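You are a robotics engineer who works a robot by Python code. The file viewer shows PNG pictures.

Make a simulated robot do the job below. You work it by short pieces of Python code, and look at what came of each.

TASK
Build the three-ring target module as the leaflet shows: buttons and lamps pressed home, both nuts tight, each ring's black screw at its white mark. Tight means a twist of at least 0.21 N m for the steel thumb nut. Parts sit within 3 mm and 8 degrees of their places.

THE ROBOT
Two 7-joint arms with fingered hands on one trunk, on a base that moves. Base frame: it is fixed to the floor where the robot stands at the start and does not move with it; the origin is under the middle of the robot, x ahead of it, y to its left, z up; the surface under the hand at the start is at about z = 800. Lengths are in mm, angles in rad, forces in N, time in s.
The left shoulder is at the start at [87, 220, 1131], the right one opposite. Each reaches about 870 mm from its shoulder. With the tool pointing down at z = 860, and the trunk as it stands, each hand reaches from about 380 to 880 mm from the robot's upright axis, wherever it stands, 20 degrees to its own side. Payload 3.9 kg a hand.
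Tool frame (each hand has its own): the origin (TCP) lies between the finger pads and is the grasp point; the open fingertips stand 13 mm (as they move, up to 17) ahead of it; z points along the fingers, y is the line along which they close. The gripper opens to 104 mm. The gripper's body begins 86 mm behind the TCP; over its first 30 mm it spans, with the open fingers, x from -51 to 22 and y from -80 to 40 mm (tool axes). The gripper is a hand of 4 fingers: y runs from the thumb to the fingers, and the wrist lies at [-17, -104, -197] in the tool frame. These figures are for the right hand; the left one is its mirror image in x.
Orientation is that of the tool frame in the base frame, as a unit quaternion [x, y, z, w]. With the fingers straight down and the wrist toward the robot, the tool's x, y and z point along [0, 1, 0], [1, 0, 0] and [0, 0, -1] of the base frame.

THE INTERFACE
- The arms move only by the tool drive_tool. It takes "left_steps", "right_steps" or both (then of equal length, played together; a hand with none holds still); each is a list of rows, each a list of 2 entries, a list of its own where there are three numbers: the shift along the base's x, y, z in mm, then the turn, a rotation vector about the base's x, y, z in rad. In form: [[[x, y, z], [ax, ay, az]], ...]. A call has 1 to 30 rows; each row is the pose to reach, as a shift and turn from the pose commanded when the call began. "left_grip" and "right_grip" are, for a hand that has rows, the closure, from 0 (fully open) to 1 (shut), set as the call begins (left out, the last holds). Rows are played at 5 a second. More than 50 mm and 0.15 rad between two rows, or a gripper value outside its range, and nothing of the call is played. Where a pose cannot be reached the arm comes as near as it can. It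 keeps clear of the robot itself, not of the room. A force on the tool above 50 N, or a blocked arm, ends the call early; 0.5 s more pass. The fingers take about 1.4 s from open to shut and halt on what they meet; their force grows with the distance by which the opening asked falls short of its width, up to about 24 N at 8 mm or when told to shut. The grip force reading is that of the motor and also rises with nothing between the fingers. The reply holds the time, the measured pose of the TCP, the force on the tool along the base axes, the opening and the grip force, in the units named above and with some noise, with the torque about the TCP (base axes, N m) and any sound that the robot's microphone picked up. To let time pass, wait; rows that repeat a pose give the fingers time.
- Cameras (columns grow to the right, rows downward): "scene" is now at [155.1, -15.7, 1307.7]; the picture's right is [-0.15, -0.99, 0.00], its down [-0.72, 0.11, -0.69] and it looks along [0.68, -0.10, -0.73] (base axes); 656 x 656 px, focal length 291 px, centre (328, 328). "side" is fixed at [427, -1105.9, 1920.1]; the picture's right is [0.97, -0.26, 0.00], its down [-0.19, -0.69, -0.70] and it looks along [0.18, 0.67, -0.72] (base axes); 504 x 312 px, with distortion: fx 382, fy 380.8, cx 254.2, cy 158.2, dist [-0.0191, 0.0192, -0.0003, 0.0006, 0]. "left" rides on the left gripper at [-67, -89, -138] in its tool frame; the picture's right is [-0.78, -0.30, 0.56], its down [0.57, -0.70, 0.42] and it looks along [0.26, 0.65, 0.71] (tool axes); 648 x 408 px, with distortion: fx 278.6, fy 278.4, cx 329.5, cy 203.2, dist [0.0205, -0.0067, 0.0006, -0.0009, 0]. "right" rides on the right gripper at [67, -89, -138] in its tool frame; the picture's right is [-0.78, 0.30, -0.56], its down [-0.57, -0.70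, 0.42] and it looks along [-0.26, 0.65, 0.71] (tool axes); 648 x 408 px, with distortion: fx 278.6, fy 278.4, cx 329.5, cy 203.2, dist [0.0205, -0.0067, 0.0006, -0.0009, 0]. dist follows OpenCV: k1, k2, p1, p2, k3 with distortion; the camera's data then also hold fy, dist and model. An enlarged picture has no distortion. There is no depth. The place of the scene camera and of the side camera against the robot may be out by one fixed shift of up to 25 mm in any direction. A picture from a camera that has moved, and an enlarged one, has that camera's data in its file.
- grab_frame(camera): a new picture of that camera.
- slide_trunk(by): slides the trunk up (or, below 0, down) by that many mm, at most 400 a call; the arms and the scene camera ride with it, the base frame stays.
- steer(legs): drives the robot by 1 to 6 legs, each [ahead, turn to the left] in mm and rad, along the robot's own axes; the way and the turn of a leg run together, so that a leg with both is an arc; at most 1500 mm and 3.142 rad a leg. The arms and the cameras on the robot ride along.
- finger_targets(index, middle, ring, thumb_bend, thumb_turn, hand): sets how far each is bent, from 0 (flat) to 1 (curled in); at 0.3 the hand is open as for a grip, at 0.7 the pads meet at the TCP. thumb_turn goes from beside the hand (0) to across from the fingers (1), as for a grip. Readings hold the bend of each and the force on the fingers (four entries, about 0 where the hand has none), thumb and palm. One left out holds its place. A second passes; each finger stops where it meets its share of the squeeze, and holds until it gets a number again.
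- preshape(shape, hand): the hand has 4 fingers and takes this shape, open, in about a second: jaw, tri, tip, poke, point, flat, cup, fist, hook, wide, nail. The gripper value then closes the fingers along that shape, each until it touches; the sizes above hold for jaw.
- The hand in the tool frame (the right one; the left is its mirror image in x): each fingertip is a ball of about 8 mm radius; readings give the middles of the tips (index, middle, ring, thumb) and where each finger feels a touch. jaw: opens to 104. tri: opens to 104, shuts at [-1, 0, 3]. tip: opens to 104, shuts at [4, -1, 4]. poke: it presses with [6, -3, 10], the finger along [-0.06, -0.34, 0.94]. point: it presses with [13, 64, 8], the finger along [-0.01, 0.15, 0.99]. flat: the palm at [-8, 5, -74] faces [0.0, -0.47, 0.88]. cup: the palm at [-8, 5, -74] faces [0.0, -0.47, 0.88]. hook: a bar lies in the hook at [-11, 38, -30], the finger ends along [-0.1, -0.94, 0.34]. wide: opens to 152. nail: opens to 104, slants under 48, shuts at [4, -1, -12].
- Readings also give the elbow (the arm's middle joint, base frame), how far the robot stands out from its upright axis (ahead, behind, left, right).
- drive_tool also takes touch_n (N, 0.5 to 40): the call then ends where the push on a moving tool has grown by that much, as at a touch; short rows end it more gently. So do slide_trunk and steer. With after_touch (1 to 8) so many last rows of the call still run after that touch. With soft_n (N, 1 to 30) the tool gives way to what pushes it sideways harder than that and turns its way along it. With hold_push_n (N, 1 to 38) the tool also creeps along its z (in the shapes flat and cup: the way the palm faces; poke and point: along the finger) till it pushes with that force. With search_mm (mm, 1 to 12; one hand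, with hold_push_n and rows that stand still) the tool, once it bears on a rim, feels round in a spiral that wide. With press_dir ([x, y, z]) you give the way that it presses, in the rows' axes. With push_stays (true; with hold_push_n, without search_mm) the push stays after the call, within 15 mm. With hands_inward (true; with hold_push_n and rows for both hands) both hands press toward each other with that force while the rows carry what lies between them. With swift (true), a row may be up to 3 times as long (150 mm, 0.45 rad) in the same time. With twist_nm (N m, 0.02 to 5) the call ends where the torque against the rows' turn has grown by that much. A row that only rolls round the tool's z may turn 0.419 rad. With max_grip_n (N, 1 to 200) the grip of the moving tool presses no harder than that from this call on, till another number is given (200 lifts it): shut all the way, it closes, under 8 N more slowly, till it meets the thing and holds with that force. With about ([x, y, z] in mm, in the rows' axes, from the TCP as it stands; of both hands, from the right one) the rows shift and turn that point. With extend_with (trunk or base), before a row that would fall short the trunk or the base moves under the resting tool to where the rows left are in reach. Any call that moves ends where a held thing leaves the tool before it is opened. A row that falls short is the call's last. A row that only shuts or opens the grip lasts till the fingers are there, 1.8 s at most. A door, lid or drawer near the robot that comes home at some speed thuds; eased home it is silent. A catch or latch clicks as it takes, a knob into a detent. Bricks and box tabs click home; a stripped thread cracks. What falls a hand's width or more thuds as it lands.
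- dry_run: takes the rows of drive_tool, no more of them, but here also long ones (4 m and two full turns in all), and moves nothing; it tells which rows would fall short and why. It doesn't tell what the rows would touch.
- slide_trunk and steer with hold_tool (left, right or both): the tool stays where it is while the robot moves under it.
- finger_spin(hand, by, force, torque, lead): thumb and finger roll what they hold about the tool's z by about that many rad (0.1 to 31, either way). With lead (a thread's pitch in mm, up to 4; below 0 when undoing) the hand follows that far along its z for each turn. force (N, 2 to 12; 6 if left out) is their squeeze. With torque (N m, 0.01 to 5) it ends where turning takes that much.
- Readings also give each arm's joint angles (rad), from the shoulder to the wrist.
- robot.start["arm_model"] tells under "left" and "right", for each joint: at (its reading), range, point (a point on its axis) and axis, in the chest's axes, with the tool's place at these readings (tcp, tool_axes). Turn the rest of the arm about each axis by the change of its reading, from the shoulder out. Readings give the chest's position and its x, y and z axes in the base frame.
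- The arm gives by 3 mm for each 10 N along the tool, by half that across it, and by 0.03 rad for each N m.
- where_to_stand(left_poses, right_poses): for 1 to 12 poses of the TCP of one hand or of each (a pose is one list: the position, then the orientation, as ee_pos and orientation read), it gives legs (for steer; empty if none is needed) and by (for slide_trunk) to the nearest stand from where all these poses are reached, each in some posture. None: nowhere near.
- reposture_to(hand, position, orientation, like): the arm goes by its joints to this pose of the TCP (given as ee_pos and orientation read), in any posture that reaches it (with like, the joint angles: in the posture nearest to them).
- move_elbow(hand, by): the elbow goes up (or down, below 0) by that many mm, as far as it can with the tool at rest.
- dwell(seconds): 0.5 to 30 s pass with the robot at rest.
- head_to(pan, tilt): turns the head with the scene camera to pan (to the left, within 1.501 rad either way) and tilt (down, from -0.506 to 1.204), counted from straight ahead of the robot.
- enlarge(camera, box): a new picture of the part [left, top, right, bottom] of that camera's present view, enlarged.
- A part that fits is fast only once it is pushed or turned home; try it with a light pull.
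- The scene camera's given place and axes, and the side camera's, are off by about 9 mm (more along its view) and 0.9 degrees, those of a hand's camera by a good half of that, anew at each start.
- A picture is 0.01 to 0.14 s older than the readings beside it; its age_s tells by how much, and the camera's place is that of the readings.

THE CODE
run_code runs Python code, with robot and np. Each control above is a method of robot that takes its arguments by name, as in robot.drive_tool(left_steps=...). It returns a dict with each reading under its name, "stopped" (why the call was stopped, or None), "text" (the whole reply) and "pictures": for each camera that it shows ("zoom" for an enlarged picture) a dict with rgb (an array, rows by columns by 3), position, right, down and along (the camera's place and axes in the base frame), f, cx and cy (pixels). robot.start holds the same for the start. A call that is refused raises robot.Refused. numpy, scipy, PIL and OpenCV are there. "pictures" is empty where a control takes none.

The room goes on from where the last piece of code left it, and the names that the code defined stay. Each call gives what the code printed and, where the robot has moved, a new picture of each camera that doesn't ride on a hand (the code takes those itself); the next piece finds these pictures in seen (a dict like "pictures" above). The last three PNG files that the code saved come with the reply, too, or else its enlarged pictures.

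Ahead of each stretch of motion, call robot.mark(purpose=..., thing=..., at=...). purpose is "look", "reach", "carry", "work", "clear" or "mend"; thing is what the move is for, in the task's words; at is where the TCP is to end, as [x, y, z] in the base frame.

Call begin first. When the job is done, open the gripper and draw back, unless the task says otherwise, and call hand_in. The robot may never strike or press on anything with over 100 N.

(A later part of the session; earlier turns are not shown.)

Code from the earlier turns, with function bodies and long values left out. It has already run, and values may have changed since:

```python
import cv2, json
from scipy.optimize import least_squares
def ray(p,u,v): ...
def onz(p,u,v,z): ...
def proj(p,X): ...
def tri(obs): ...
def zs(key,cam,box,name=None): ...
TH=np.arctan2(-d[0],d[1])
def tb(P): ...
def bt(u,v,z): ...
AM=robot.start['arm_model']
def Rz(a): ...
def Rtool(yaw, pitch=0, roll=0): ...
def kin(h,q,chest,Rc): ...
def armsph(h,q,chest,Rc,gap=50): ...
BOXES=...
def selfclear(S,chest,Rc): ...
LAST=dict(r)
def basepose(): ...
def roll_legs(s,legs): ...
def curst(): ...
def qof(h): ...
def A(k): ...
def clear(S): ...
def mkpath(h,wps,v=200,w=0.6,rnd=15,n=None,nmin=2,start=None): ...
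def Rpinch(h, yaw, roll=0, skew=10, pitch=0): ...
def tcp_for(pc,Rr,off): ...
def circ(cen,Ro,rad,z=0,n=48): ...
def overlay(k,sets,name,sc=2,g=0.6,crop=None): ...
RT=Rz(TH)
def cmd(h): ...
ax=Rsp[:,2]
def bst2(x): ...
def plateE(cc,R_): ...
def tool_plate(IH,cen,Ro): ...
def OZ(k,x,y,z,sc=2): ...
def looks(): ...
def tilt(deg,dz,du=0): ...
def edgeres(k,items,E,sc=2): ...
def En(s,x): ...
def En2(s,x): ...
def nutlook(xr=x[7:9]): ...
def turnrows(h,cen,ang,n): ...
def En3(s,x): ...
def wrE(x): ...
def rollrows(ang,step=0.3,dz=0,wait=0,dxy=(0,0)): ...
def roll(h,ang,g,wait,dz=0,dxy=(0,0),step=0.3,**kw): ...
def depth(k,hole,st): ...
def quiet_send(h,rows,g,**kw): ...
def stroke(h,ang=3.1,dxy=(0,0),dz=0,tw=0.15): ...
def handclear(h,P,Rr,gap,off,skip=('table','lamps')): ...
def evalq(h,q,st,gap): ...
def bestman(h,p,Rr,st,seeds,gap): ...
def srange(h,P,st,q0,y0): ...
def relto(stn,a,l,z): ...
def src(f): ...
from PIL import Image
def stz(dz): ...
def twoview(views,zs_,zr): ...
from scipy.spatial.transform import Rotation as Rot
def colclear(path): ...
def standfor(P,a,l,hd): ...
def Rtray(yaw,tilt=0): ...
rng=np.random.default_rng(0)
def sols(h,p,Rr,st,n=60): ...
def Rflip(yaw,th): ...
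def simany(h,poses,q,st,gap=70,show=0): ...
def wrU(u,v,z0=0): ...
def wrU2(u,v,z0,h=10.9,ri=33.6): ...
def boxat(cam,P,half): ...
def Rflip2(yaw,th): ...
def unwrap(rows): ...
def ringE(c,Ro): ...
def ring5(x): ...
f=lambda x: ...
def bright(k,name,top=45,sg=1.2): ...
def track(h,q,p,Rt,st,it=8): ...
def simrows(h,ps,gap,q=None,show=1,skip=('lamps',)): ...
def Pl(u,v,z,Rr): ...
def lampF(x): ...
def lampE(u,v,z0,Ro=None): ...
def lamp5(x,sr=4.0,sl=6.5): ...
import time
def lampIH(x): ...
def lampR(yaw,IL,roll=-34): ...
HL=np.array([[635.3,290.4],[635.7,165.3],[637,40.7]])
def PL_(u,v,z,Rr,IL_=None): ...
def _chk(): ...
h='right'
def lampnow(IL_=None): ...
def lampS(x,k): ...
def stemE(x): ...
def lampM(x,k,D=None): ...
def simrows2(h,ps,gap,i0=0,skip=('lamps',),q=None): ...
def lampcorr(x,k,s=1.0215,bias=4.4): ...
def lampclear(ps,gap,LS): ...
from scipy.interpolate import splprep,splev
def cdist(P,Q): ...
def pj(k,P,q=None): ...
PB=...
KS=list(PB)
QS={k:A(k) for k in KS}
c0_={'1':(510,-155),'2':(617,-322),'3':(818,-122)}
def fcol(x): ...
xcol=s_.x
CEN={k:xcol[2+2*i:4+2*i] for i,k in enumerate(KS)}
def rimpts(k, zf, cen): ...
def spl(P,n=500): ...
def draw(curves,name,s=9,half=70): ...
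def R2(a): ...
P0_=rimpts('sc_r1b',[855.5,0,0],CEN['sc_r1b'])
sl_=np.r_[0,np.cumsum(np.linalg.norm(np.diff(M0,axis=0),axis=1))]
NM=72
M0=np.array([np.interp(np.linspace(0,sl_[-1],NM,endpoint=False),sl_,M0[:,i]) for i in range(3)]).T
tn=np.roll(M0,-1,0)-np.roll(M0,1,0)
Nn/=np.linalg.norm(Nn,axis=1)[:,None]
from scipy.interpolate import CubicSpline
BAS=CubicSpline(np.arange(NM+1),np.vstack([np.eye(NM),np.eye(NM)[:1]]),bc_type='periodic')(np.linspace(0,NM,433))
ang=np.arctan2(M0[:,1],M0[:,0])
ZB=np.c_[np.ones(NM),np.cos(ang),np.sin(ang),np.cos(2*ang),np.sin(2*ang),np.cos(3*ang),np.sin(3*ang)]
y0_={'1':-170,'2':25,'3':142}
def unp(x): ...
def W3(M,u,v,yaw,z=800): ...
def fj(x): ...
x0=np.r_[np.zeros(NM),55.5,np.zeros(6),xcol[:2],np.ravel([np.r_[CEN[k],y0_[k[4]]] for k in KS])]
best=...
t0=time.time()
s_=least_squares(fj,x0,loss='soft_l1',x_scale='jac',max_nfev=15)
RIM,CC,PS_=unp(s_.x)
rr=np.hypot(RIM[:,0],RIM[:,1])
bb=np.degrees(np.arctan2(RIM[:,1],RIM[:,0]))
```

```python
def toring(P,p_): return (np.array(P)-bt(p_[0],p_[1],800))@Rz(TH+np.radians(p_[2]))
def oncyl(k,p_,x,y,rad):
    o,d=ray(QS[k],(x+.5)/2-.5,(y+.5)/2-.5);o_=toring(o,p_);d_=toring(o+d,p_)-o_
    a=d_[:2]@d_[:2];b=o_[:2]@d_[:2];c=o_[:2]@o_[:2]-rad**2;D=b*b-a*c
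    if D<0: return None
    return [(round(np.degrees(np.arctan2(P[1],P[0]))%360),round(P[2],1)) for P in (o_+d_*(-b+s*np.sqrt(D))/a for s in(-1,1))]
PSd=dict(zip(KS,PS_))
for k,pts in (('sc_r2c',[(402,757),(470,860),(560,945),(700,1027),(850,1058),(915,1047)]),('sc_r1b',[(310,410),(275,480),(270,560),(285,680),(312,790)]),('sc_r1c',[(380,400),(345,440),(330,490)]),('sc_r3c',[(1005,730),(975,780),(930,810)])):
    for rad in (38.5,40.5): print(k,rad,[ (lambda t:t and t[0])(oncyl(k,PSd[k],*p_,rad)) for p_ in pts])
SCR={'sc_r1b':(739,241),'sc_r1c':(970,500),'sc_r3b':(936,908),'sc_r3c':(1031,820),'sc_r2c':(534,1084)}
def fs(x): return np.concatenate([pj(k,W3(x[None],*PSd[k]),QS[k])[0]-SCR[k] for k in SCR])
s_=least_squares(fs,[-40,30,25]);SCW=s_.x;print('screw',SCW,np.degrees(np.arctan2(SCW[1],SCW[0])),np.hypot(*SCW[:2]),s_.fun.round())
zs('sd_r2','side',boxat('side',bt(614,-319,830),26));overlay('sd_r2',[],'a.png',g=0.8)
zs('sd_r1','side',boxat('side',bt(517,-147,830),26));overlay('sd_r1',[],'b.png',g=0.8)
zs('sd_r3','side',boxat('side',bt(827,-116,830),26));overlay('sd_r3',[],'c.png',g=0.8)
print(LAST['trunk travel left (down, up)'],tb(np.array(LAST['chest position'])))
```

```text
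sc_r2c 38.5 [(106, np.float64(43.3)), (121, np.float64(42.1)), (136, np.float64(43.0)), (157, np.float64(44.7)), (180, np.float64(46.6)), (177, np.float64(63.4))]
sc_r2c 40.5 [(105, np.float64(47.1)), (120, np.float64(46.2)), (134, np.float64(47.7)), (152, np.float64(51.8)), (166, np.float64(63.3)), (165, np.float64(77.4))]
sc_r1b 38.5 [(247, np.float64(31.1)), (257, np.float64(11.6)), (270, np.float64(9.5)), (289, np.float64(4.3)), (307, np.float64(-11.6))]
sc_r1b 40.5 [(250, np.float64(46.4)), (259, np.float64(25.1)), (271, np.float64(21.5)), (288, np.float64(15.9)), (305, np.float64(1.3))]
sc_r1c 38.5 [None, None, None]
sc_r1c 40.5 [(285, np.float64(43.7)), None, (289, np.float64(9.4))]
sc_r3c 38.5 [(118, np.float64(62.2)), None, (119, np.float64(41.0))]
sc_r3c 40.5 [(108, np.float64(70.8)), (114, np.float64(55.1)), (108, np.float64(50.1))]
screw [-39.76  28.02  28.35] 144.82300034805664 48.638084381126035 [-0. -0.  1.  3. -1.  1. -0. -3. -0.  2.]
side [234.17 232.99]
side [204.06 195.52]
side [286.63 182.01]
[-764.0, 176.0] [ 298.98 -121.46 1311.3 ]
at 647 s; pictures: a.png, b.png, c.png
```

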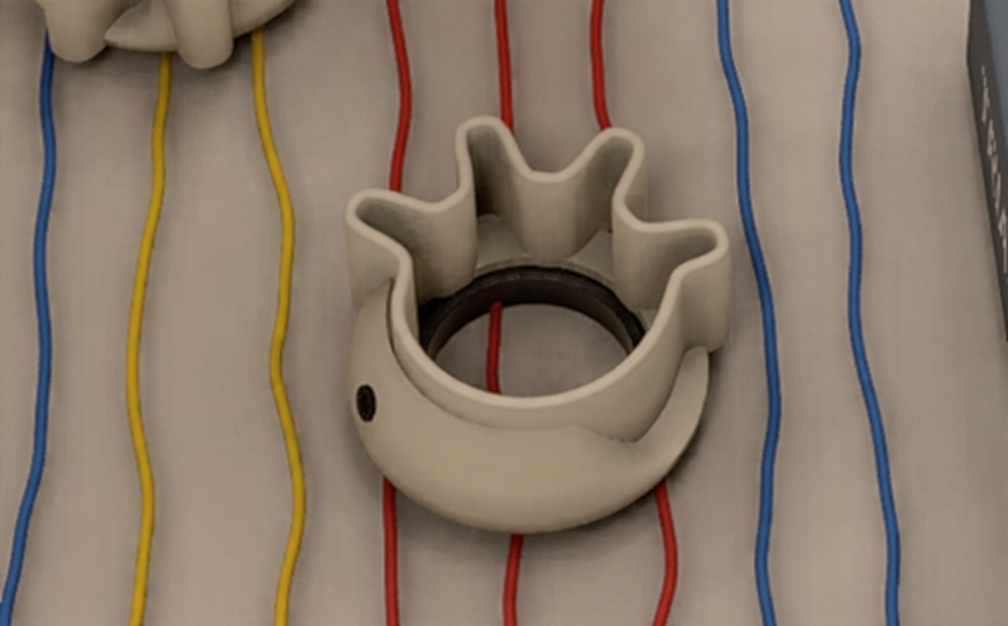

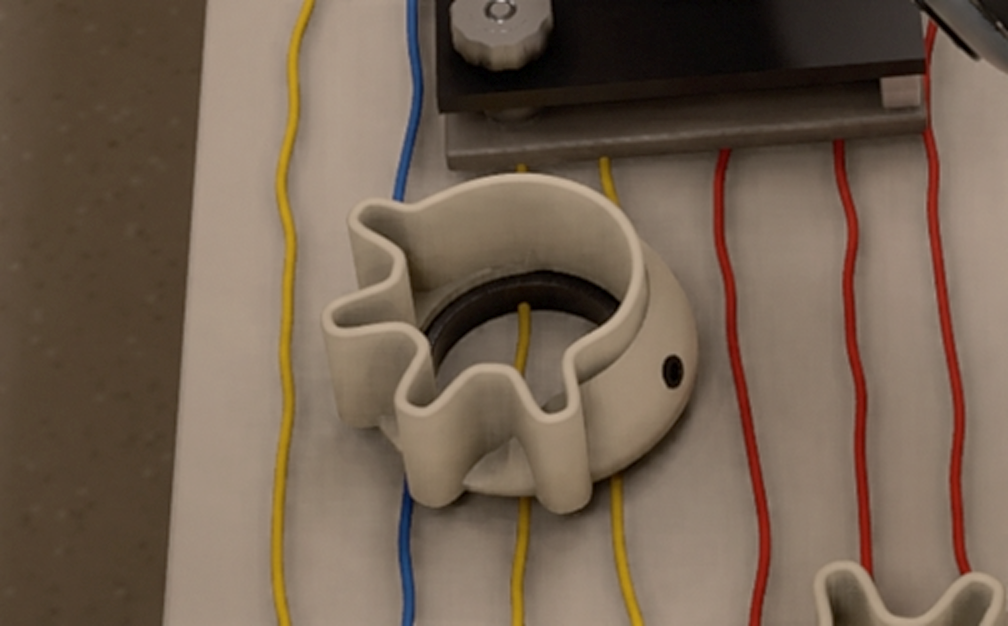

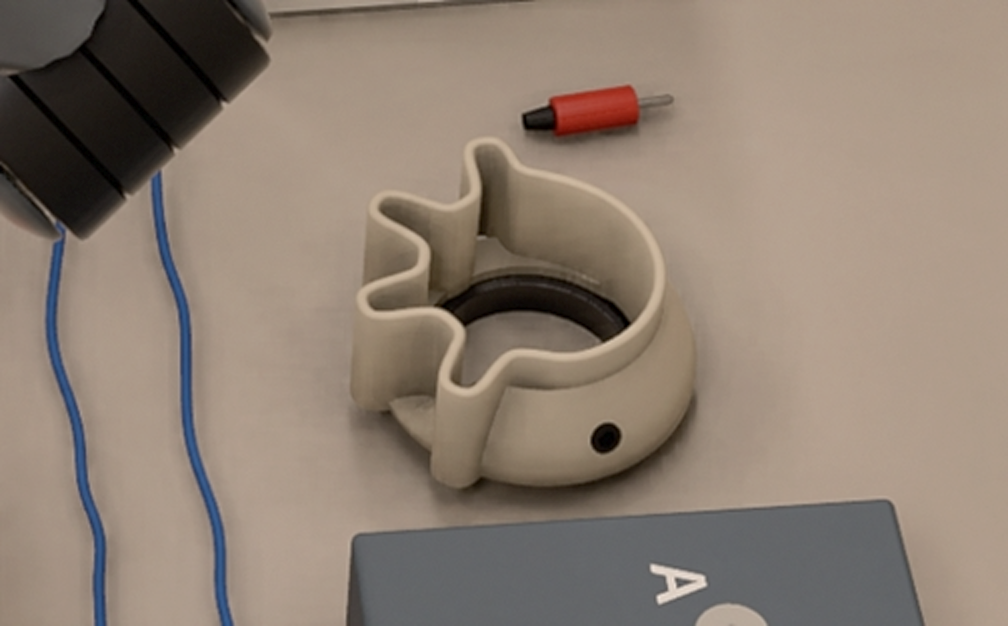

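```python
RP={1:np.array([517.5,-147.2,-170.1]),2:np.array([614.1,-319.4,53.1]),3:np.array([827.4,-116.3,141.9])}
HB={'L':(562.5,290.2),'M':(562.8,165.2),'R':(564.3,41.0)}
BOXES['r1']=((458,-207,700),(572,-95,857));BOXES['r2']=((560,-373,700),(675,-260,857));BOXES['r3']=((767,-168,700),(882,-57,857))
def srange2(h,P,st,q0,y0,pitch=0):
    q,e=track(h,np.array(q0,float),P,Rtool(y0,pitch),st,60)
    if e>1: return None
    lim=[]
    for sg in(-1,1):
        qq=q;y=y0;why='far'
        while abs(y-y0)<250:
            q1,e=track(h,qq,P,Rtool(y+sg*6,pitch),st,6);S=armsph(h,q1,*st,80)[0];D=clear(S[:16]);c=min(d.min() for d in D.values());own=selfclear(S[2:],*st).min()
            if e>1: why='reach';break
            if own<35: why='own';break
            if c<15: why='room';break
            if q1[3]<0.3: why='straight';break
            qq=q1;y+=sg*6
        lim.append((y,why))
    return lim
qn=[0.0,0.9,-0.5,1.8,-0.6,0.0,0.0]
for dz in (0,90,160):
    st=(curst()[0]+[0,0,dz],curst()[1]);print('dz',dz,'shoulder',tb(kin('right',qof('right'),*st)[0][1]).round())
    for i in RP: print('  ring',i,srange2('right',bt(*RP[i][:2],850),st,qn,90))
    for j in HB: print('  hole',j,srange2('right',bt(*HB[j],882),st,qn,90))
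for nm,psi in (('E thumb V67',255),('thumb V22',203),('thumb Vm22',160),('idx V67',72),('idx V22',23),('idx Vm22',-20)):
    print(nm,'place',psi-3,'picks',[round((psi+RP[i][2]+120)%360-120) for i in RP])
```

```text
dz 0 shoulder [ 523. -193. 1312.]
  ring 1 [(60, 'own'), (246, 'own')]
  ring 2 None
  ring 3 [(-84, 'own'), (342, 'far')]
  hole L [(60, 'own'), (300, 'reach')]
  hole M [(90, 'own'), (342, 'far')]
  hole R None
dz 90 shoulder [ 523. -193. 1402.]
  ring 1 [(84, 'reach'), (342, 'far')]
  ring 2 None
  ring 3 [(-24, 'own'), (342, 'far')]
  hole L [(54, 'own'), (210, 'reach')]
  hole M [(54, 'own'), (342, 'far')]
  hole R [(54, 'own'), (342, 'far')]
dz 160 shoulder [ 523. -193. 1472.]
  ring 1 [(72, 'own'), (342, 'far')]
  ring 2 None
  ring 3 [(12, 'own'), (342, 'far')]
  hole L [(72, 'own'), (174, 'reach')]
  hole M [(54, 'own'), (342, 'far')]
  hole R [(60, 'own'), (342, 'far')]
E thumb V67 place 252 picks [85, -52, 37]
thumb V22 place 200 picks [33, -104, -15]
thumb Vm22 place 157 picks [-10, 213, -58]
idx V67 place 69 picks [-98, 125, 214]
idx V22 place 20 picks [213, 76, 165]
idx Vm22 place -23 picks [170, 33, 122]
at 647 s; pictures: none, as the robot has not moved
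```

```python
PSI=255
def show(h,P,Rr,st,n=14):
    S_=sols(h,P,Rr,st,n);out=[]
    for m,own,q,el in S_:
        ev=evalq(h,q,st,80)
        if ev[0]>10 and not any(np.abs(q-o[1]).max()<0.7 for o in out): out.append((ev,q,tb(kin(h,q,*st)[0][3]).round()))
    return out[:3]
for dz in (0,70):
    st=(curst()[0]+[0,0,dz],curst()[1]);print('dz',dz)
    for i in RP:
        for o in show('right',bt(*RP[i][:2],848),Rtool(PSI+RP[i][2]),st): print('  ring',i,*o)
    for j in HB:
        for o in show('right',bt(*HB[j],880),Rtool(PSI-3),st): print('  hole',j,*o)
```

```text
dz 0
  hole L (38, 'btn', 29, 128, 0.34) [ 1.34  0.04 -1.63  0.8   1.98 -1.66 -2.49] [ 620.   83. 1237.]
  hole M (37, 'btn', 26, 173, 0.55) [ 1.3   0.48 -1.81  1.27 -1.17  1.46  0.61] [ 730.   18. 1254.]
  hole M (37, 'btn', 26, 135, 0.08) [ 1.76  0.24 -2.49  1.36 -0.39  1.1   0.28] [ 660.   81. 1355.]
dz 70
  hole M (37, 'btn', 26, 155, 0.56) [ 1.28  0.33 -2.01  1.06 -1.04  1.33  0.48] [ 698.   37. 1299.]
  hole M (37, 'btn', 26, 135, 0.3) [ 0.87  0.35 -1.3   1.04 -1.76  1.7   0.53] [ 694.  -24. 1210.]
  hole R (37, 'btn', 26, 188, 0.7) [ 1.08  0.68 -1.83  1.55 -1.43  1.3   0.71] [ 767.  -54. 1283.]
  hole R (37, 'btn', 26, 155, 0.57) [ 0.95  0.74 -1.67  1.94  1.53 -1.42 -2.07] [ 772.  -85. 1264.]
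at 647 s; pictures: none, as the robot has not moved
```

```python
LO,HI=np.array(AM['right']['range']).T
def yawpath(P0,y0,P1,y1,zc,n=None):
    # lift, travel while turning, and come down
    n=n or int(max(np.linalg.norm(P1-P0)/40,abs(y1-y0)/8))+2;out=[]
    for z in np.linspace(P0[2],zc,3)[1:]: out.append((np.r_[P0[:2],z],Rtool(y0)))
    for t in np.linspace(0,1,n)[1:]: out.append((np.r_[(P0+(P1-P0)*t)[:2],zc],Rtool(y0+(y1-y0)*t)))
    for z in np.linspace(zc,P1[2],3)[1:]: out.append((np.r_[P1[:2],z],Rtool(y1)))
    return out
def simseq(q,ps,st,gap=80,skip=()):
    w=dict(e=0,c=(1e9,),own=1e9,m=9,dq=0)
    for p_,R_ in ps:
        q1,e=track('right',q,p_,R_,st,6);w['dq']=max(w['dq'],round(np.abs(q1-q).max(),2));q=q1;w['e']=max(w['e'],round(e))
        S=armsph('right',q,*st,gap)[0];D=clear(S);D['table'][16:]=1e3
        for k in skip: D.pop(k,None)
        k=min(D,key=lambda k:D[k].min());w['c']=min(w['c'],(round(D[k].min()),k,int(D[k].argmin())));w['own']=min(w['own'],round(selfclear(S[2:],*st).min()));w['m']=min(w['m'],round(float(np.minimum(q-LO,HI-q).min()),2))
    return q,{k:(float(v) if not isinstance(v,tuple) else v) for k,v in w.items()}
P_now=cmd('right')[0]
for dz in (0,70):
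  st=(curst()[0]+[0,0,dz],curst()[1]);print('dz',dz)
  q0,_=track('right',qof('right'),P_now+[0,0,60],cmd('right')[1],st,30);q0,_=track('right',q0,P_now+[0,0,70],Rtool(114),st,30)
  for i in RP:
    for psi in (255,203,160,72):
        for wrap in (-360,0,360):
            yp=psi+RP[i][2]+wrap
            if not -90<yp<345: continue
            Pp=bt(*RP[i][:2],848)
            q1,w1=simseq(q0,yawpath(P_now+[0,0,70],114,Pp,yp,930),st,skip=('r%d'%i,))
            ok=w1['e']<2 and w1['own']>25
            print(' ring',i,psi,round(yp),'OK' if ok else 'no',w1,q1 if ok else '')
            if ok:
                for j in HB:
                    q2,w2=simseq(q1,yawpath(Pp,yp,bt(*HB[j],880),psi-3,950),st,skip=('r%d'%i,))
                    if w2['e']<2 and w2['own']>25: print('       ->',j,w2,q2)
```

```text
dz 0
 ring 1 255 85 no {'e': 28.0, 'c': (23, 'nutR', 29), 'own': 8.0, 'm': 0.05, 'dq': 0.62} 
 ring 1 203 33 no {'e': 11.0, 'c': (42, 'nutR', 29), 'own': -73.0, 'm': 0.0, 'dq': 1.09} 
 ring 1 160 -10 no {'e': 0.0, 'c': (70, 'r2', 31), 'own': -81.0, 'm': 0.01, 'dq': 0.24} 
 ring 1 72 262 no {'e': 51.0, 'c': (25, 'nutR', 26), 'own': -40.0, 'm': 0.01, 'dq': 0.37} 
 ring 2 255 -52 no {'e': 43.0, 'c': (57, 'r1', 26), 'own': -46.0, 'm': 0.0, 'dq': 0.27} 
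 ring 2 255 308 no {'e': 75.0, 'c': (18, 'r1', 26), 'own': 17.0, 'm': 0.0, 'dq': 0.53} 
 ring 2 203 256 no {'e': 59.0, 'c': (71, 'r1', 26), 'own': 74.0, 'm': 0.0, 'dq': 1.01} 
 ring 2 160 213 no {'e': 37.0, 'c': (79, 'r1', 29), 'own': 110.0, 'm': 0.01, 'dq': 0.5} 
 ring 2 72 125 no {'e': 16.0, 'c': (64, 'r1', 29), 'own': 108.0, 'm': 0.0, 'dq': 1.09} 
 ring 3 255 37 OK {'e': 0.0, 'c': (12, 'leaf', 29), 'own': 147.0, 'm': 0.03, 'dq': 0.27} [-0.85  1.13 -0.19  2.1  -0.11 -0.56  1.35]
       -> R {'e': 0.0, 'c': (37, 'btn', 26), 'own': 124.0, 'm': 0.0, 'dq': 0.35} [ 0.57  0.76 -1.17  2.12  1.38 -1.87 -2.01]
 ring 3 203 -15 OK {'e': 0.0, 'c': (3, 'leaf', 29), 'own': 105.0, 'm': 0.09, 'dq': 0.18} [-0.53  1.1  -0.45  2.17 -0.03 -1.37  2.07]
       -> L {'e': 0.0, 'c': (30, 'leaf', 29), 'own': 120.0, 'm': 0.01, 'dq': 0.21} [ 1.07  0.36 -1.25  1.18  1.82 -1.39 -1.67]
       -> M {'e': 0.0, 'c': (41, 'btn', 26), 'own': 114.0, 'm': 0.01, 'dq': 0.32} [ 0.89  0.76 -1.28  1.81  1.73 -1.27 -1.49]
 ring 3 203 345 no {'e': 80.0, 'c': (16, 'leaf', 22), 'own': 109.0, 'm': 0.01, 'dq': 0.6} 
 ring 3 160 -58 OK {'e': 0.0, 'c': (2, 'leaf', 29), 'own': 102.0, 'm': 0.0, 'dq': 0.21} [-0.24  1.02 -0.53  2.08  0.38 -1.84  2.63]
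       -> L {'e': 0.0, 'c': (30, 'leaf', 22), 'own': 75.0, 'm': 0.0, 'dq': 0.26} [ 1.06  0.66 -1.41  1.6   1.71 -0.79 -0.88]
 ring 3 160 302 no {'e': 25.0, 'c': (-5, 'leaf', 22), 'own': 149.0, 'm': 0.01, 'dq': 0.45} 
 ring 3 72 214 OK {'e': 0.0, 'c': (8, 'leaf', 26), 'own': 199.0, 'm': 0.51, 'dq': 0.26} [ 0.46  1.45 -1.1   1.79  1.79 -1.43 -2.46]
       -> L {'e': 0.0, 'c': (37, 'btn', 26), 'own': 131.0, 'm': 0.2, 'dq': 0.33} [ 0.53  0.51 -1.22  1.82  0.07 -1.2   1.18]
       -> M {'e': 0.0, 'c': (37, 'btn', 26), 'own': 53.0, 'm': 0.02, 'dq': 0.41} [ 0.19  0.75 -1.18  2.17 -0.15 -1.21  1.15]
dz 70
 ring 1 255 85 OK {'e': 0.0, 'c': (23, 'nutR', 29), 'own': 46.0, 'm': 0.12, 'dq': 0.44} [-0.85  1.13 -0.79  2.   -1.42 -0.33  1.8 ]
       -> R {'e': 0.0, 'c': (37, 'btn', 26), 'own': 42.0, 'm': 0.0, 'dq': 0.51} [ 1.42  0.56 -2.13  1.92  1.9  -0.99 -2.13]
 ring 1 203 33 no {'e': 0.0, 'c': (42, 'nutR', 29), 'own': -8.0, 'm': 0.16, 'dq': 0.27} 
 ring 1 160 -10 no {'e': 0.0, 'c': (70, 'r2', 31), 'own': -26.0, 'm': 0.23, 'dq': 0.27} 
 ring 1 72 262 no {'e': 7.0, 'c': (25, 'nutR', 26), 'own': -31.0, 'm': 0.0, 'dq': 0.21} 
 ring 2 255 -52 no {'e': 17.0, 'c': (61, 'r1', 26), 'own': 8.0, 'm': 0.02, 'dq': 0.25} 
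 ring 2 255 308 no {'e': 26.0, 'c': (61, 'r1', 26), 'own': 38.0, 'm': 0.0, 'dq': 0.34} 
 ring 2 203 256 no {'e': 17.0, 'c': (71, 'r1', 26), 'own': 93.0, 'm': 0.01, 'dq': 0.38} 
 ring 2 160 213 OK {'e': 0.0, 'c': (82, 'r1', 29), 'own': 136.0, 'm': 0.01, 'dq': 0.2} [ 0.34  1.63 -1.85  2.24  1.22 -0.67 -2.15]
 ring 2 72 125 no {'e': 19.0, 'c': (64, 'r1', 29), 'own': 112.0, 'm': 0.0, 'dq': 1.22} 
 ring 3 255 37 OK {'e': 0.0, 'c': (12, 'leaf', 29), 'own': 158.0, 'm': 0.27, 'dq': 0.17} [-0.65  1.08 -0.42  1.85 -0.33 -0.47  1.55]
       -> M {'e': 0.0, 'c': (37, 'btn', 26), 'own': 147.0, 'm': 0.19, 'dq': 0.24} [ 1.02  0.37 -1.56  1.04 -1.5   1.56  0.54]
       -> R {'e': 0.0, 'c': (37, 'btn', 26), 'own': 155.0, 'm': 0.16, 'dq': 0.19} [ 0.7   0.69 -1.36  1.55 -1.79  1.63  0.7 ]
 ring 3 203 -15 OK {'e': 0.0, 'c': (3, 'leaf', 29), 'own': 121.0, 'm': 0.3, 'dq': 0.2} [-0.46  0.91 -0.53  1.92 -0.16 -1.26  2.04]
       -> L {'e': 0.0, 'c': (30, 'leaf', 29), 'own': 126.0, 'm': 0.22, 'dq': 0.26} [ 1.1   0.2  -1.42  0.86  1.95 -1.29 -1.87]
       -> M {'e': 0.0, 'c': (41, 'btn', 26), 'own': 123.0, 'm': 0.2, 'dq': 0.3} [ 1.14  0.65 -1.7   1.6   2.   -0.96 -1.69]
       -> R {'e': 0.0, 'c': (41, 'btn', 26), 'own': 123.0, 'm': 0.2, 'dq': 0.37} [ 1.07  0.93 -1.95  1.67 -1.05  0.8   1.08]
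 ring 3 203 345 no {'e': 56.0, 'c': (16, 'leaf', 22), 'own': 136.0, 'm': 0.0, 'dq': 0.41} 
 ring 3 160 -58 OK {'e': 0.0, 'c': (2, 'leaf', 29), 'own': 105.0, 'm': 0.07, 'dq': 0.21} [-0.3   0.54 -0.34  1.77 -0.08 -1.74  2.3 ]
       -> L {'e': 0.0, 'c': (30, 'leaf', 22), 'own': 84.0, 'm': 0.02, 'dq': 0.24} [ 0.97  0.53 -1.44  1.38  1.72 -0.75 -1.03]
       -> M {'e': 0.0, 'c': (30, 'leaf', 22), 'own': 72.0, 'm': 0.02, 'dq': 0.22} [ 0.97  0.88 -1.67  1.88  1.55 -0.5  -0.83]
       -> R {'e': 0.0, 'c': (30, 'leaf', 22), 'own': 74.0, 'm': 0.02, 'dq': 0.23} [ 1.05  1.14 -2.05  2.18  1.17 -0.24 -0.59]
 ring 3 160 302 OK {'e': 0.0, 'c': (-5, 'leaf', 22), 'own': 176.0, 'm': 0.0, 'dq': 0.4} [ 1.23  1.15 -2.42  1.97  0.95 -1.08 -2.9 ]
 ring 3 72 214 OK {'e': 0.0, 'c': (8, 'leaf', 26), 'own': 192.0, 'm': 0.47, 'dq': 0.32} [ 0.61  1.29 -1.39  1.58  1.8  -1.28 -2.54]
       -> L {'e': 0.0, 'c': (37, 'btn', 26), 'own': 114.0, 'm': 0.36, 'dq': 0.39} [ 0.44  0.42 -1.22  1.6  -0.05 -1.04  1.17]
       -> M {'e': 0.0, 'c': (37, 'btn', 26), 'own': 49.0, 'm': 0.2, 'dq': 0.47} [ 0.06  0.64 -1.14  1.94 -0.27 -1.03  1.12]
at 647 s; pictures: none, as the robot has not moved
```

```python
b0=basepose();print(b0)
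qL=np.array([0.53,0.51,-1.22,1.82,0.07,-1.2,1.18])
res=[];t0=time.time()
for d,a in ((0,0),(-100,0),(-200,0),(-280,0),(-150,-25),(-250,-25),(-150,-50),(-250,-50)):
  for dz in (0,100):
    e_=roll_legs(b0,[(d,np.radians(a))])[-1];st=(bt(e_[0],e_[1],curst()[0][2]+dz)+ (curst()[0]-bt(b0[0],b0[1],curst()[0][2])),Rz(TH+np.radians(e_[2])))
    _,_,p_,R_=kin('right',qL,*st);y_=69+a;p_=p_+[0,0,0]
    line=f'{d} {a} {dz} {e_.round()}:'
    for i in (1,2):
      for psi in (72,255):
        for wrap in (-360,0,360):
            yp=psi+RP[i][2]+wrap
            if not -140<yp-a<330: continue
            Pp=bt(*RP[i][:2],848)
            q1,w1=simseq(qL,yawpath(p_,y_,Pp,yp,max(930,p_[2]),n=16),st,skip=('r%d'%i,'r3'))
            if w1['e']>2 or w1['own']<35: continue
            for j in 'MR':
              for yq in (psi-3,psi-363):
                if abs(yq-yp)>200: continue
                q2,w2=simseq(q1,yawpath(Pp,yp,bt(*HB[j],880),yq,930,n=16),st,skip=('r%d'%i,'r3'))
                if w2['e']<2 and w2['own']>35: line+=f" | r{i}{j} {psi} m{min(w1['m'],w2['m']):.2f} o{min(w1['own'],w2['own']):.0f}"
    print(line)
    if time.time()-t0>100: break
print(time.time()-t0)
```

```text
[ 296.3  -117.82   53.76]
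0 0 0 [ 296. -118.   54.]:
0 0 100 [ 296. -118.   54.]:
-100 0 0 [ 237. -198.   54.]:
-100 0 100 [ 237. -198.   54.]: | r1M 72 m0.08 o61 | r1R 72 m0.08 o61
-200 0 0 [ 178. -279.   54.]: | r1M 72 m0.23 o134 | r1R 72 m0.23 o134 | r1R 255 m0.00 o49
-200 0 100 [ 178. -279.   54.]: | r1M 72 m0.35 o132 | r1R 72 m0.35 o132 | r1R 255 m0.00 o65 | r2M 72 m0.19 o100 | r2R 72 m0.19 o100 | r2R 255 m0.00 o88
-280 0 0 [ 131. -344.   54.]: | r1M 72 m0.29 o134 | r1R 72 m0.29 o134 | r1R 255 m0.10 o105 | r2M 72 m0.08 o119 | r2R 72 m0.08 o119
-280 0 100 [ 131. -344.   54.]: | r1R 72 m0.44 o132 | r2M 72 m0.02 o117 | r2R 72 m0.02 o125
-150 -25 0 [ 184. -216.   29.]: | r1M 72 m0.27 o128 | r1R 72 m0.27 o134 | r1R 255 m0.00 o56 | r2M 72 m0.12 o115 | r2R 72 m0.12 o132
-150 -25 100 [ 184. -216.   29.]: | r1M 72 m0.46 o88 | r1R 72 m0.46 o129
-250 -25 0 [ 110. -281.   29.]: | r1M 72 m0.19 o125 | r1R 72 m0.19 o134 | r2M 72 m0.30 o111 | r2R 72 m0.30 o134
-250 -25 100 [ 110. -281.   29.]: | r1R 72 m0.22 o127 | r2R 72 m0.42 o120
-150 -50 0 [ 169. -188.    4.]: | r1M 72 m0.18 o90 | r1R 72 m0.18 o114 | r2M 72 m0.21 o76 | r2R 72 m0.38 o113
-150 -50 100 [ 169. -188.    4.]: | r1R 72 m0.20 o88 | r2R 72 m0.50 o81
-250 -50 0 [  84. -234.    4.]: | r1R 72 m0.02 o110 | r2R 72 m0.46 o111
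-250 -50 100 [  84. -234.    4.]: | r2R 72 m0.23 o79
19.16294527053833
at 647 s; pictures: none, as the robot has not moved
```

```python
def ringP(x):
    Ro_=Rot.from_rotvec(bt(*np.radians([x[4],x[5],0]))).as_matrix()@Rz(TH+np.radians(x[3]));return bt(*x[:3]),Ro_
def rimW(x,M=None): c_,Ro_=ringP(x);return c_+(RIM if M is None else M)@Ro_.T
def fitring(k,pts,x0,sig,extra={}):
    q=A(k);pts=np.array(pts,float)
    def f(x):
        r=[cdist(pts,pj(k,rimW(x),q))/2.5,(x-x0)/np.array(sig)];c_,Ro_=ringP(x)
        for nm,P in extra.items():
            if nm=='screw': r.append((pj(k,rimW(x,SCW[None]),q)[0]-P)/3)
            else: r.append(cdist(np.array(P,float),pj(k,circ(c_,Ro_,CC[0],{'bot':0,'top':CC[1]}[nm],96),q))/2.5)
        return np.concatenate(r)
    s=least_squares(f,np.array(x0,float),loss='soft_l1');print('rms px %.1f'%(2.5*np.sqrt(np.mean(s.fun[:len(pts)]**2))),s.x);return s.x
def ringO(x): c_,Ro_=ringP(x);return [rimW(x),circ(c_,Ro_,CC[0],0,96),circ(c_,Ro_,CC[0],CC[1],96),circ(rimW(x,SCW[None])[0],Ro_,1,0,12)]
pts=[(355,205),(400,200),(440,208),(465,180),(463,135),(490,121),(520,165),(550,178),(585,158),(620,132),(638,150),(620,200),(650,228),(705,226),(723,245),(685,270),(672,300),(650,352),(600,388),(530,402),(460,385),(412,335),(402,290),(402,255),(365,230)]
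x2s=fitring('sd_r2',pts,np.r_[614,-319,800,53,0,0],[20,20,.01,5,.01,.01],dict(screw=(366,403)))
QS['sd_r2']=A('sd_r2');p_=np.r_[x2s[:2],x2s[3]]
for xy in [(440,405),(480,425),(530,430),(580,426),(605,438),(635,441),(660,415),(680,380),(693,350)]:
    print(xy,[(lambda t:t and (t[0][0],float(t[0][1])))(oncyl('sd_r2',p_,*xy,rad)) for rad in (39,40,41)])
overlay('sd_r2',[ringO(x2s)],'a.png',g=0.8)
# where a fingertip of 8 mm radius rests in each valley
def rest(b0,rad=9.75):
    best=None
    for b in np.arange(b0-10,b0+10,0.25):
        for r_ in np.arange(60,38,-0.1):
            c_=r_*np.array([np.cos(np.radians(b)),np.sin(np.radians(b))])
            if np.linalg.norm(RIM[:,:2]-c_,axis=1).min()<rad: break
        if best is None or r_<best[0]: best=(round(r_,1),b,c_.round(1))
    return best
print(rest(68),rest(68,10.5),rest(68,12),rest(68,13.5))
```

```text
rms px 2.3 [ 620.4  -323.8   800.     53.37    0.      0.  ]
(440, 405) [(174, 44.9), (175, 47.0), (176, 49.1)]
(480, 425) [(192, 44.0), (193, 45.8), (193, 47.5)]
(530, 430) [(213, 44.6), (213, 46.2), (213, 47.8)]
(580, 426) [(233, 41.8), (232, 43.5), (232, 45.2)]
(605, 438) [(244, 30.1), (243, 32.0), (242, 33.8)]
(635, 441) [(259, 17.4), (258, 19.7), (256, 21.9)]
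(660, 415) [(278, 13.1), (275, 16.8), (272, 20.2)]
(680, 380) [None, None, None]
(693, 350) [None, None, None]
(np.float64(45.1), np.float64(68.5), array([16.5, 42. ])) (np.float64(46.7), np.float64(68.5), array([17.1, 43.5])) (np.float64(50.0), np.float64(68.25), array([18.5, 46.4])) (np.float64(53.2), np.float64(68.25), array([19.7, 49.4]))
at 647 s; pictures: a.png
```

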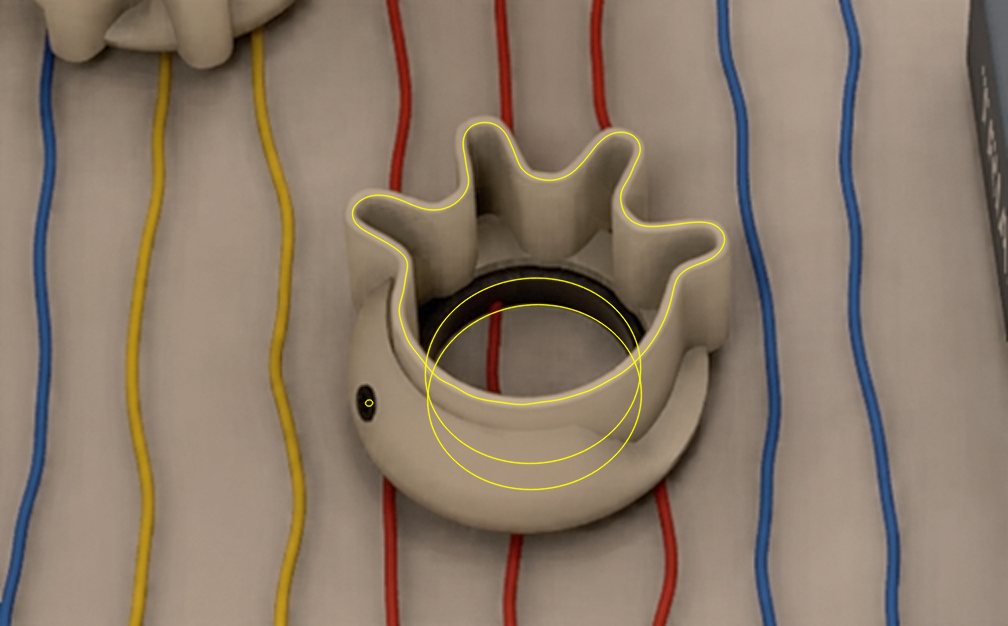

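```python
zs('sc_T3','scene',boxat('scene',bt(822,-112,830),42))
overlay('sc_T3',[ringO(np.r_[820,-111,800,141.9,0,0])],'a.png',g=0.8)
for k,hl in (('sc_LH2',(562,714)),): print(OZ(k,*hl,839.5))
```

```text
scene [510.64 469.68]
[627.3   46.05 839.5 ]
at 647 s; pictures: a.png
```

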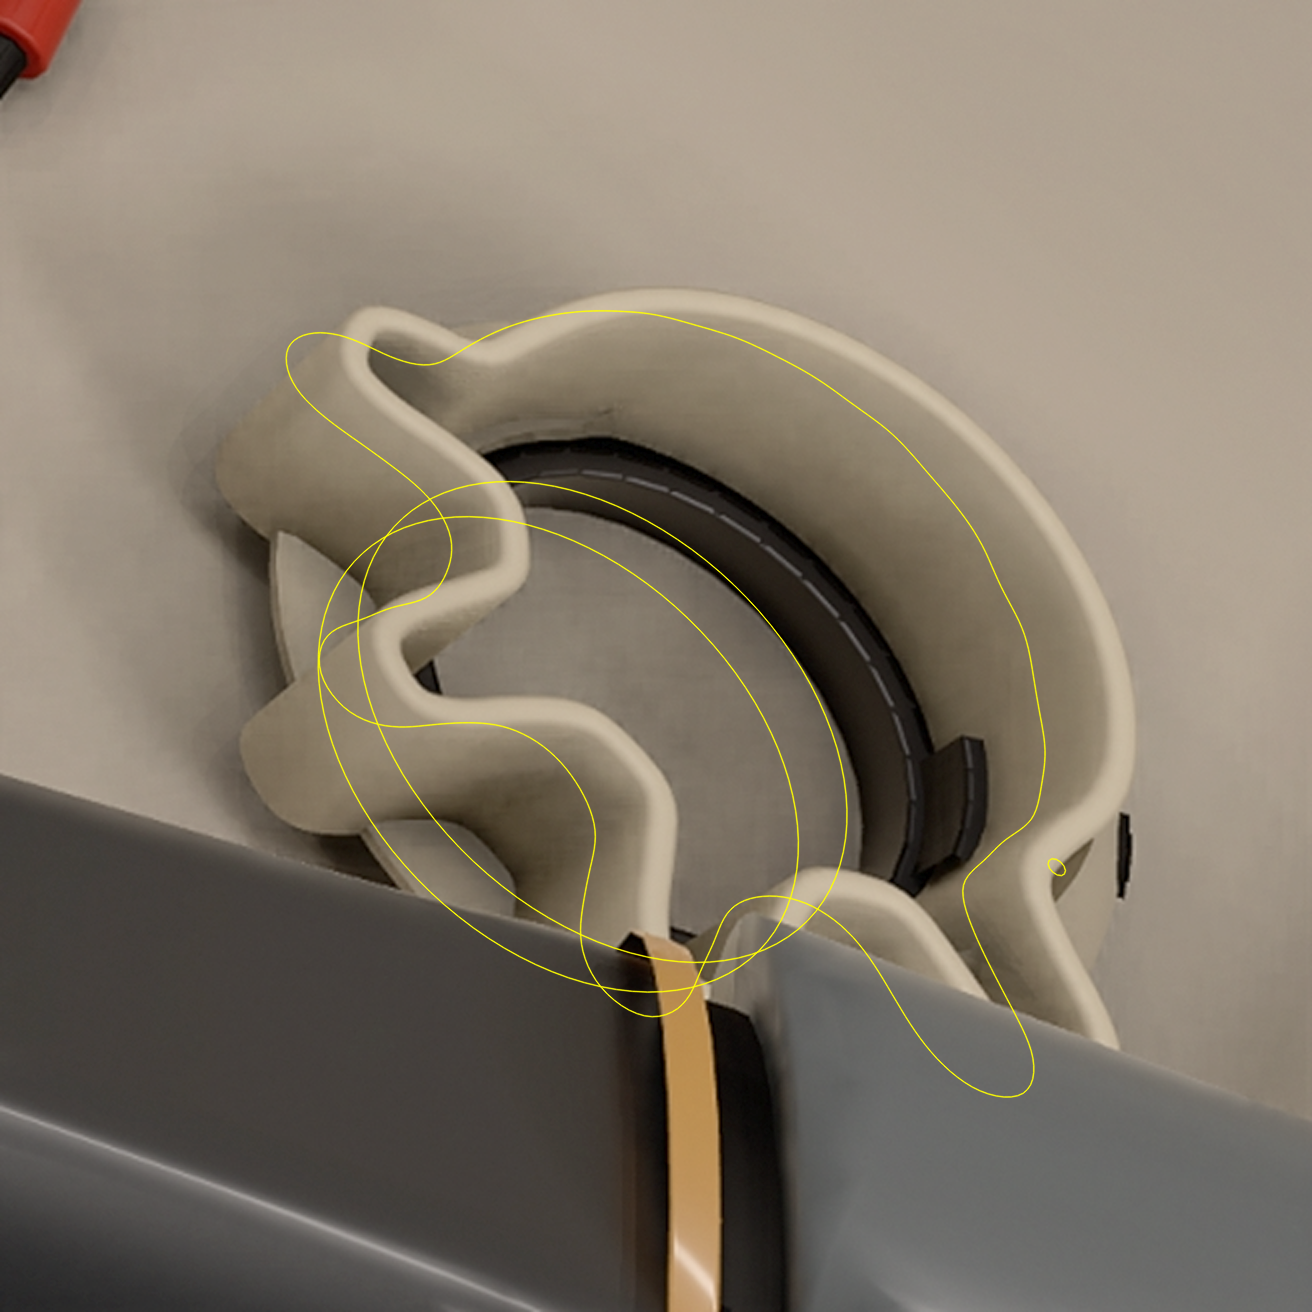

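```python
pts=[(660,300),(760,315),(870,368),(970,450),(1060,565),(1115,680),(1120,770),(1085,820),(1040,860),(1045,920),(1085,1005),(955,975),(910,912),(840,882),(800,895),(655,900),(662,810),(635,755),(575,713),(490,713),(425,705),(388,645),(410,612),(490,585),(516,550),(495,495),(430,430),(365,375),(358,335),(385,318),(440,340),(495,355),(545,325)]
x3=fitring('sc_T3',pts,np.r_[826,-117,800,142,0,0],[20,20,.01,5,.01,.01],dict(screw=(1125,855),top=[(530,476),(600,475),(690,502),(780,556),(855,640),(905,745),(912,820)],bot=[(540,507),(620,522),(720,578),(800,665),(850,765),(862,850)]))
x3[:2]+=[9,-4.5]
GM=np.array([1.35,-1.6,44.5]);GY=70.8;offG=np.array([5.3,-0.5,3.5])
def graspR(yaw): return Rpinch('right',yaw+GY,0,7,-0.8)
def graspP(x,dz=0): Rr=graspR(x[3]);return tcp_for(rimW(x,GM[None])[0]+[0,0,dz],Rr,offG),Rr
hv,Rh=graspP(x3,32);print(tb(hv))
pc,Rnow=cmd(h);p1=pc+[0,0,34]
wps=[(bt(645,170,912),Rpinch('right',135,-20)),(bt(690,-20,925),Rtool(160)),(bt(790,-110,912),Rtool(198)),(hv,Rh)]
rows,ps=mkpath(h,wps,230,0.9,25,start=(p1,Rnow))
q0,_=track(h,qof(h),p1,Rnow,curst(),20)
q1,w=simseq(q0,ps,curst(),99,skip=('r3',));print(len(rows),q1,w,lampclear(ps,99,HL))
simrows(h,ps,99,q=q0,show=1,skip=('r3','lamps'));
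rows_=[[list(p_-pc),list(Rot.from_matrix(R_@Rnow.T).as_rotvec())] for p_,R_ in [(p1,Rnow)]+ps];print(robot.dry_run(right_steps=rows_)['text'][:400])
```

```text
rms px 3.9 [ 827.58 -116.67  800.    141.66   -0.     -0.  ]
[ 833.82 -114.48  880.  ]
14 [ 0.99  1.55 -1.68  1.8   2.07 -1.28 -2.46] {'e': 0.0, 'c': (33, 'leaf', 11), 'own': 133.0, 'm': 0.13, 'dq': 0.65} 44.1
[ 0.29  0.71 -1.07  1.88 -0.24 -0.64  0.36] e0 [637. 275. 891.] top 26 45 own 136 elb [ 711. -215. 1091.]
[ 0.31  0.88 -1.11  2.01 -0.06 -0.63  0.31] e0 [640. 241. 898.] top 26 55 own 138 elb [ 740. -234. 1123.]
[ 0.37  1.08 -1.16  2.16  0.16 -0.58  0.24] e0 [643. 198. 906.] btn 29 64 own 136 elb [ 769. -255. 1170.]
[ 0.46  1.28 -1.25  2.27  0.4  -0.47  0.11] e0 [649. 155. 913.] btn 29 70 own 133 elb [ 790. -270. 1227.]
[ 0.68  1.47 -1.45  2.34  0.77 -0.34 -0.17] e0 [659. 112. 916.] btn 29 73 own 144 elb [ 802. -274. 1288.]
[ 0.99  1.59 -1.71  2.39  1.42 -0.33 -0.76] e0 [669.  70. 919.] btn 29 77 own 163 elb [ 804. -271. 1339.]
[ 1.06  1.66 -1.7   2.36  1.91 -0.5  -1.26] e0 [679.  27. 922.] leaf 26 80 own 196 elb [ 798. -282. 1357.]
[ 1.05  1.7  -1.67  2.3   2.1  -0.69 -1.53] e0 [692. -12. 924.] btn 29 89 own 194 elb [ 794. -291. 1364.]
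[ 1.04  1.71 -1.66  2.23  2.16 -0.86 -1.74] e0 [713. -41. 922.] leaf 14 79 own 203 elb [ 792. -294. 1365.]
[ 1.03  1.71 -1.66  2.15  2.17 -0.99 -1.94] e0 [739. -64. 919.] leaf 14 71 own 221 elb [ 793. -293. 1364.]
[ 1.03  1.7  -1.66  2.08  2.15 -1.11 -2.11] e0 [765. -87. 915.] leaf 14 68 own 247 elb [ 794. -292. 1362.]
[ 1.02  1.66 -1.67  1.99  2.1  -1.2  -2.28] e0 [ 793. -106.  906.] leaf 13 60 own 259 elb [ 797. -286. 1356.]
[ 1.    1.59 -1.68  1.87  2.08 -1.26 -2.4 ] e0 [ 820. -113.  890.] leaf 11 45 own 258 elb [ 804. -272. 1342.]
[ 0.99  1.55 -1.68  1.8   2.07 -1.28 -2.46] e0 [ 834. -114.  880.] leaf 11 33 own 257 elb [ 807. -263. 1333.]
every row is in reach
right fingertips at the last pose, as now bent (base frame): [[800.0, -250.0, 876.0], [807.0, -229.0, 936.0], [805.0, -209.0, 944.0], [819.0, -236.0, 876.0]]
at 647 s; pictures: scene, side
```

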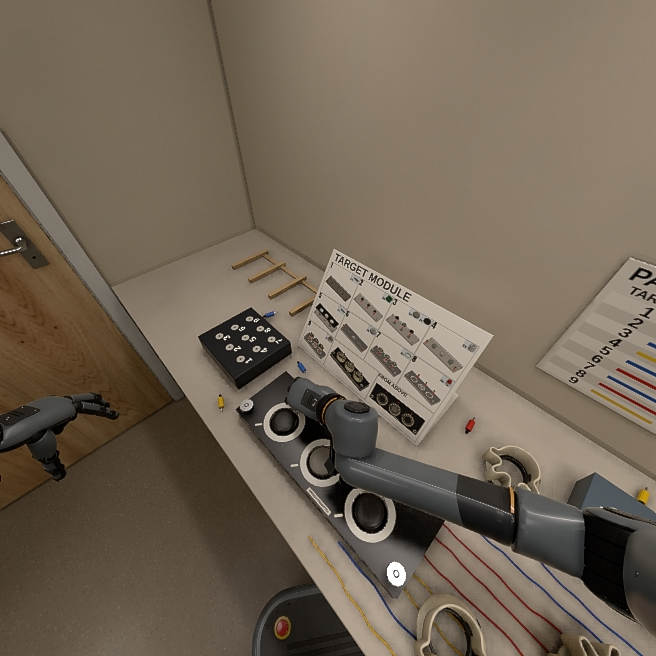

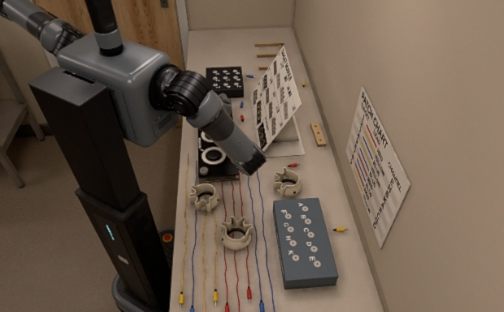

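```python
gp,_=graspP(x3);xL=np.r_[HB['L'],831,-3.3,0,0];pL,RLf=graspP(xL)
V_={'orig':wps,
 'early':[(bt(640,230,925),Rpinch('right',150,-18)),(bt(670,60,935),Rtool(185)),(bt(770,-95,915),Rtool(203)),(hv,Rh)],
 'earlyroll':[(bt(640,200,910),Rpinch('right',150,-32)),(bt(680,0,925),Rpinch('right',180,-24)),(bt(780,-100,912),Rpinch('right',205,-10)),(hv,Rh)],
 'earlyroll2':[(bt(640,200,910),Rpinch('right',145,-34)),(bt(680,0,925),Rpinch('right',165,-30)),(bt(780,-100,912),Rpinch('right',195,-18)),(hv,Rh)],
 'late':[(bt(645,170,905),Rpinch('right',122,-20)),(bt(700,-30,915),Rtool(120)),(bt(810,-115,905),Rtool(160)),(hv,Rh)]}
for nm,w_ in V_.items():
    rows,ps=mkpath(h,w_,230,0.9,25,start=(p1,Rnow))
    q1,w=simseq(q0,ps,curst(),99,skip=('r3',));q2,w2=simseq(q1,[(hv+(gp-hv)*t,Rh) for t in(.5,1)],curst(),99,skip=('r3',))
    print(nm,len(rows),q1,w,'| grasp',w2['c'])
    if w['e']<2:
        wc=[(gp+[0,0,45],Rh),(bt(760,-80,925),Rtool(185)),(bt(640,60,935),Rtool(135)),(bt(570,250,930),Rtool(75)),(pL+[0,0,30],RLf)]
        rows2,ps2=mkpath(h,wc,200,0.8,25,start=(gp,Rh));q3,w3=simseq(q2,ps2,curst(),77,skip=('r3',));print('     carry',len(rows2),q3,w3)
```

```text
orig 14 [ 0.99  1.55 -1.68  1.8   2.07 -1.28 -2.46] {'e': 0.0, 'c': (33, 'leaf', 11), 'own': 133.0, 'm': 0.13, 'dq': 0.65} | grasp (23, 'leaf', 11)
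     carry 19 [ 0.69  0.58 -1.34  1.91  0.13 -1.33  1.45] {'e': 0.0, 'c': (27, 'leaf', 11), 'own': 120.0, 'm': 0.07, 'dq': 0.53}
early 16 [ 1.1   1.54 -1.81  1.79  2.1  -1.25 -2.48] {'e': 0.0, 'c': (31, 'leaf', 11), 'own': 141.0, 'm': 0.37, 'dq': 0.6} | grasp (22, 'leaf', 11)
     carry 19 [ 0.74  0.6  -1.39  1.91  0.16 -1.32  1.5 ] {'e': 0.0, 'c': (25, 'leaf', 11), 'own': 121.0, 'm': 0.07, 'dq': 0.58}
earlyroll 14 [ 1.47  1.38 -2.56  1.48 -0.65  1.11  0.15] {'e': 0.0, 'c': (43, 'top', 26), 'own': 138.0, 'm': 0.01, 'dq': 0.35} | grasp (47, 'leaf', 14)
     carry 19 [ 1.35  0.65 -1.95  1.96  0.39 -1.12  2.02] {'e': 0.0, 'c': (47, 'leaf', 14), 'own': 125.0, 'm': 0.0, 'dq': 0.18}
earlyroll2 15 [ 0.56  1.5  -1.28  1.44 -1.16  1.43  0.39] {'e': 0.0, 'c': (44, 'top', 26), 'own': 137.0, 'm': 0.24, 'dq': 0.23} | grasp (46, 'wall', 12)
     carry 19 [-0.11 -0.03 -0.18  1.83 -2.77  1.02  2.91] {'e': 79.0, 'c': (47, 'wall', 12), 'own': 27.0, 'm': 0.07, 'dq': 0.86}
late 18 [ 0.7   1.55 -1.33  1.8   1.99 -1.36 -2.42] {'e': 0.0, 'c': (35, 'leaf', 11), 'own': 110.0, 'm': 0.05, 'dq': 0.85} | grasp (26, 'leaf', 11)
     carry 19 [ 0.54  0.5  -1.2   1.88  0.04 -1.36  1.29] {'e': 0.0, 'c': (29, 'leaf', 11), 'own': 116.0, 'm': 0.07, 'dq': 0.45}
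at 647 s; pictures: none, as the robot has not moved
```

```python
def score(q,ps,st,gap,skip):
    qs=[q];cm=1e9;own=1e9;em=0
    for i,(p_,R_) in enumerate(ps):
        q,e=track('right',q,p_,R_,st,4);qs.append(q);em=max(em,e)
        S=armsph('right',q,*st,gap)[0];D=clear(S);D['table'][16:]=1e3
        for k in skip: D.pop(k,None)
        cm=min(cm,min(d.min() for d in D.values()));own=min(own,selfclear(S[2:],*st).min())
    qs=np.array(qs);dq=np.abs(np.diff(qs,axis=0));m=np.minimum(qs-LO,HI-qs).min()
    return dq.max()*10+dq.sum()*0.15+max(0,0.3-m)*15+max(0,32-cm)*0.3+max(0,70-own)*0.1+em,dict(dq=round(dq.max(),2),sum=round(dq.sum(),1),m=round(m,2),c=round(cm),own=round(own),e=round(em,1)),q
def optim(build,x0,sg,q,st,gap,skip,start,n=120,reg=0.05,**kw):
    x0=np.array(x0,float);sg=np.array(sg,float);f=lambda x:score(q,mkpath('right',build(x),start=start,**kw)[1],st,gap,skip)
    xb=x0.copy();sb,ib,qb=f(xb);print('start',ib)
    for it in range(n):
        x=xb+sg*rng.normal(size=len(x0))*(rng.random(len(x0))<0.4)*(1-0.6*it/n);s,i_,q_=f(x);s+=reg*(((x-x0)/sg)**2).sum()
        if s<sb: xb,sb,ib,qb=x,s,i_,q_
    print('best',ib,xb.round(),qb);return xb,qb
bR=lambda x:[(bt(x[0],190,x[1]),Rtool(x[2],x[3],x[4])),(bt(x[5],-20,x[6]),Rtool(x[7],x[8],x[9])),(bt(800,-112,905),Rtool(x[10],x[11],x[12])),(hv,Rh)]
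t0=time.time()
xR,qR=optim(bR,[645,910,125,0,-10,700,915,145,0,0,190,0,0],[20,8,12,8,8,20,8,15,8,8,10,6,6],q0,curst(),99,('r3',),(p1,Rnow),n=160,v=230,w=0.8,rnd=25);print(time.time()-t0)
qG,_=track(h,qR,gp,Rh,curst(),10)
bC=lambda x:[(gp+[0,0,45],Rh),(bt(x[0],x[1],925),Rtool(x[2],x[3],x[4])),(bt(x[5],60,935),Rtool(x[6],x[7],x[8])),(bt(570,250,930),Rtool(x[9],x[10]/2,0)),(pL+[0,0,30],RLf)]
xC,qC=optim(bC,[760,-80,180,0,0,650,125,0,0,78,0],[20,15,12,5,5,20,15,5,5,8,5],qG,curst(),77,('r3',),(gp,Rh),n=120,v=200,w=0.8,rnd=25);print(time.time()-t0)
```

```text
start {'dq': np.float64(0.37), 'sum': np.float64(10.2), 'm': np.float64(0.16), 'c': 35, 'own': 138, 'e': np.float64(0.0)}
best {'dq': np.float64(0.25), 'sum': np.float64(9.8), 'm': np.float64(0.3), 'c': 34, 'own': 139, 'e': np.float64(0.0)} [656. 906. 155.  15. -14. 722. 912. 155.   2.   8. 185.   3.   1.] [ 0.9   1.55 -1.57  1.8   2.04 -1.31 -2.45]
14.774991035461426
start {'dq': np.float64(0.61), 'sum': np.float64(11.9), 'm': np.float64(0.05), 'c': 27, 'own': 117, 'e': np.float64(0.0)}
best {'dq': np.float64(0.27), 'sum': np.float64(9.9), 'm': np.float64(0.3), 'c': 27, 'own': 158, 'e': np.float64(0.0)} [757. -79. 192.   0.   4. 657. 178.  10.  11.  87.  16.] [ 0.81  0.63 -1.45  1.92  0.19 -1.3   1.56]
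27.641796827316284
at 647 s; pictures: none, as the robot has not moved
```

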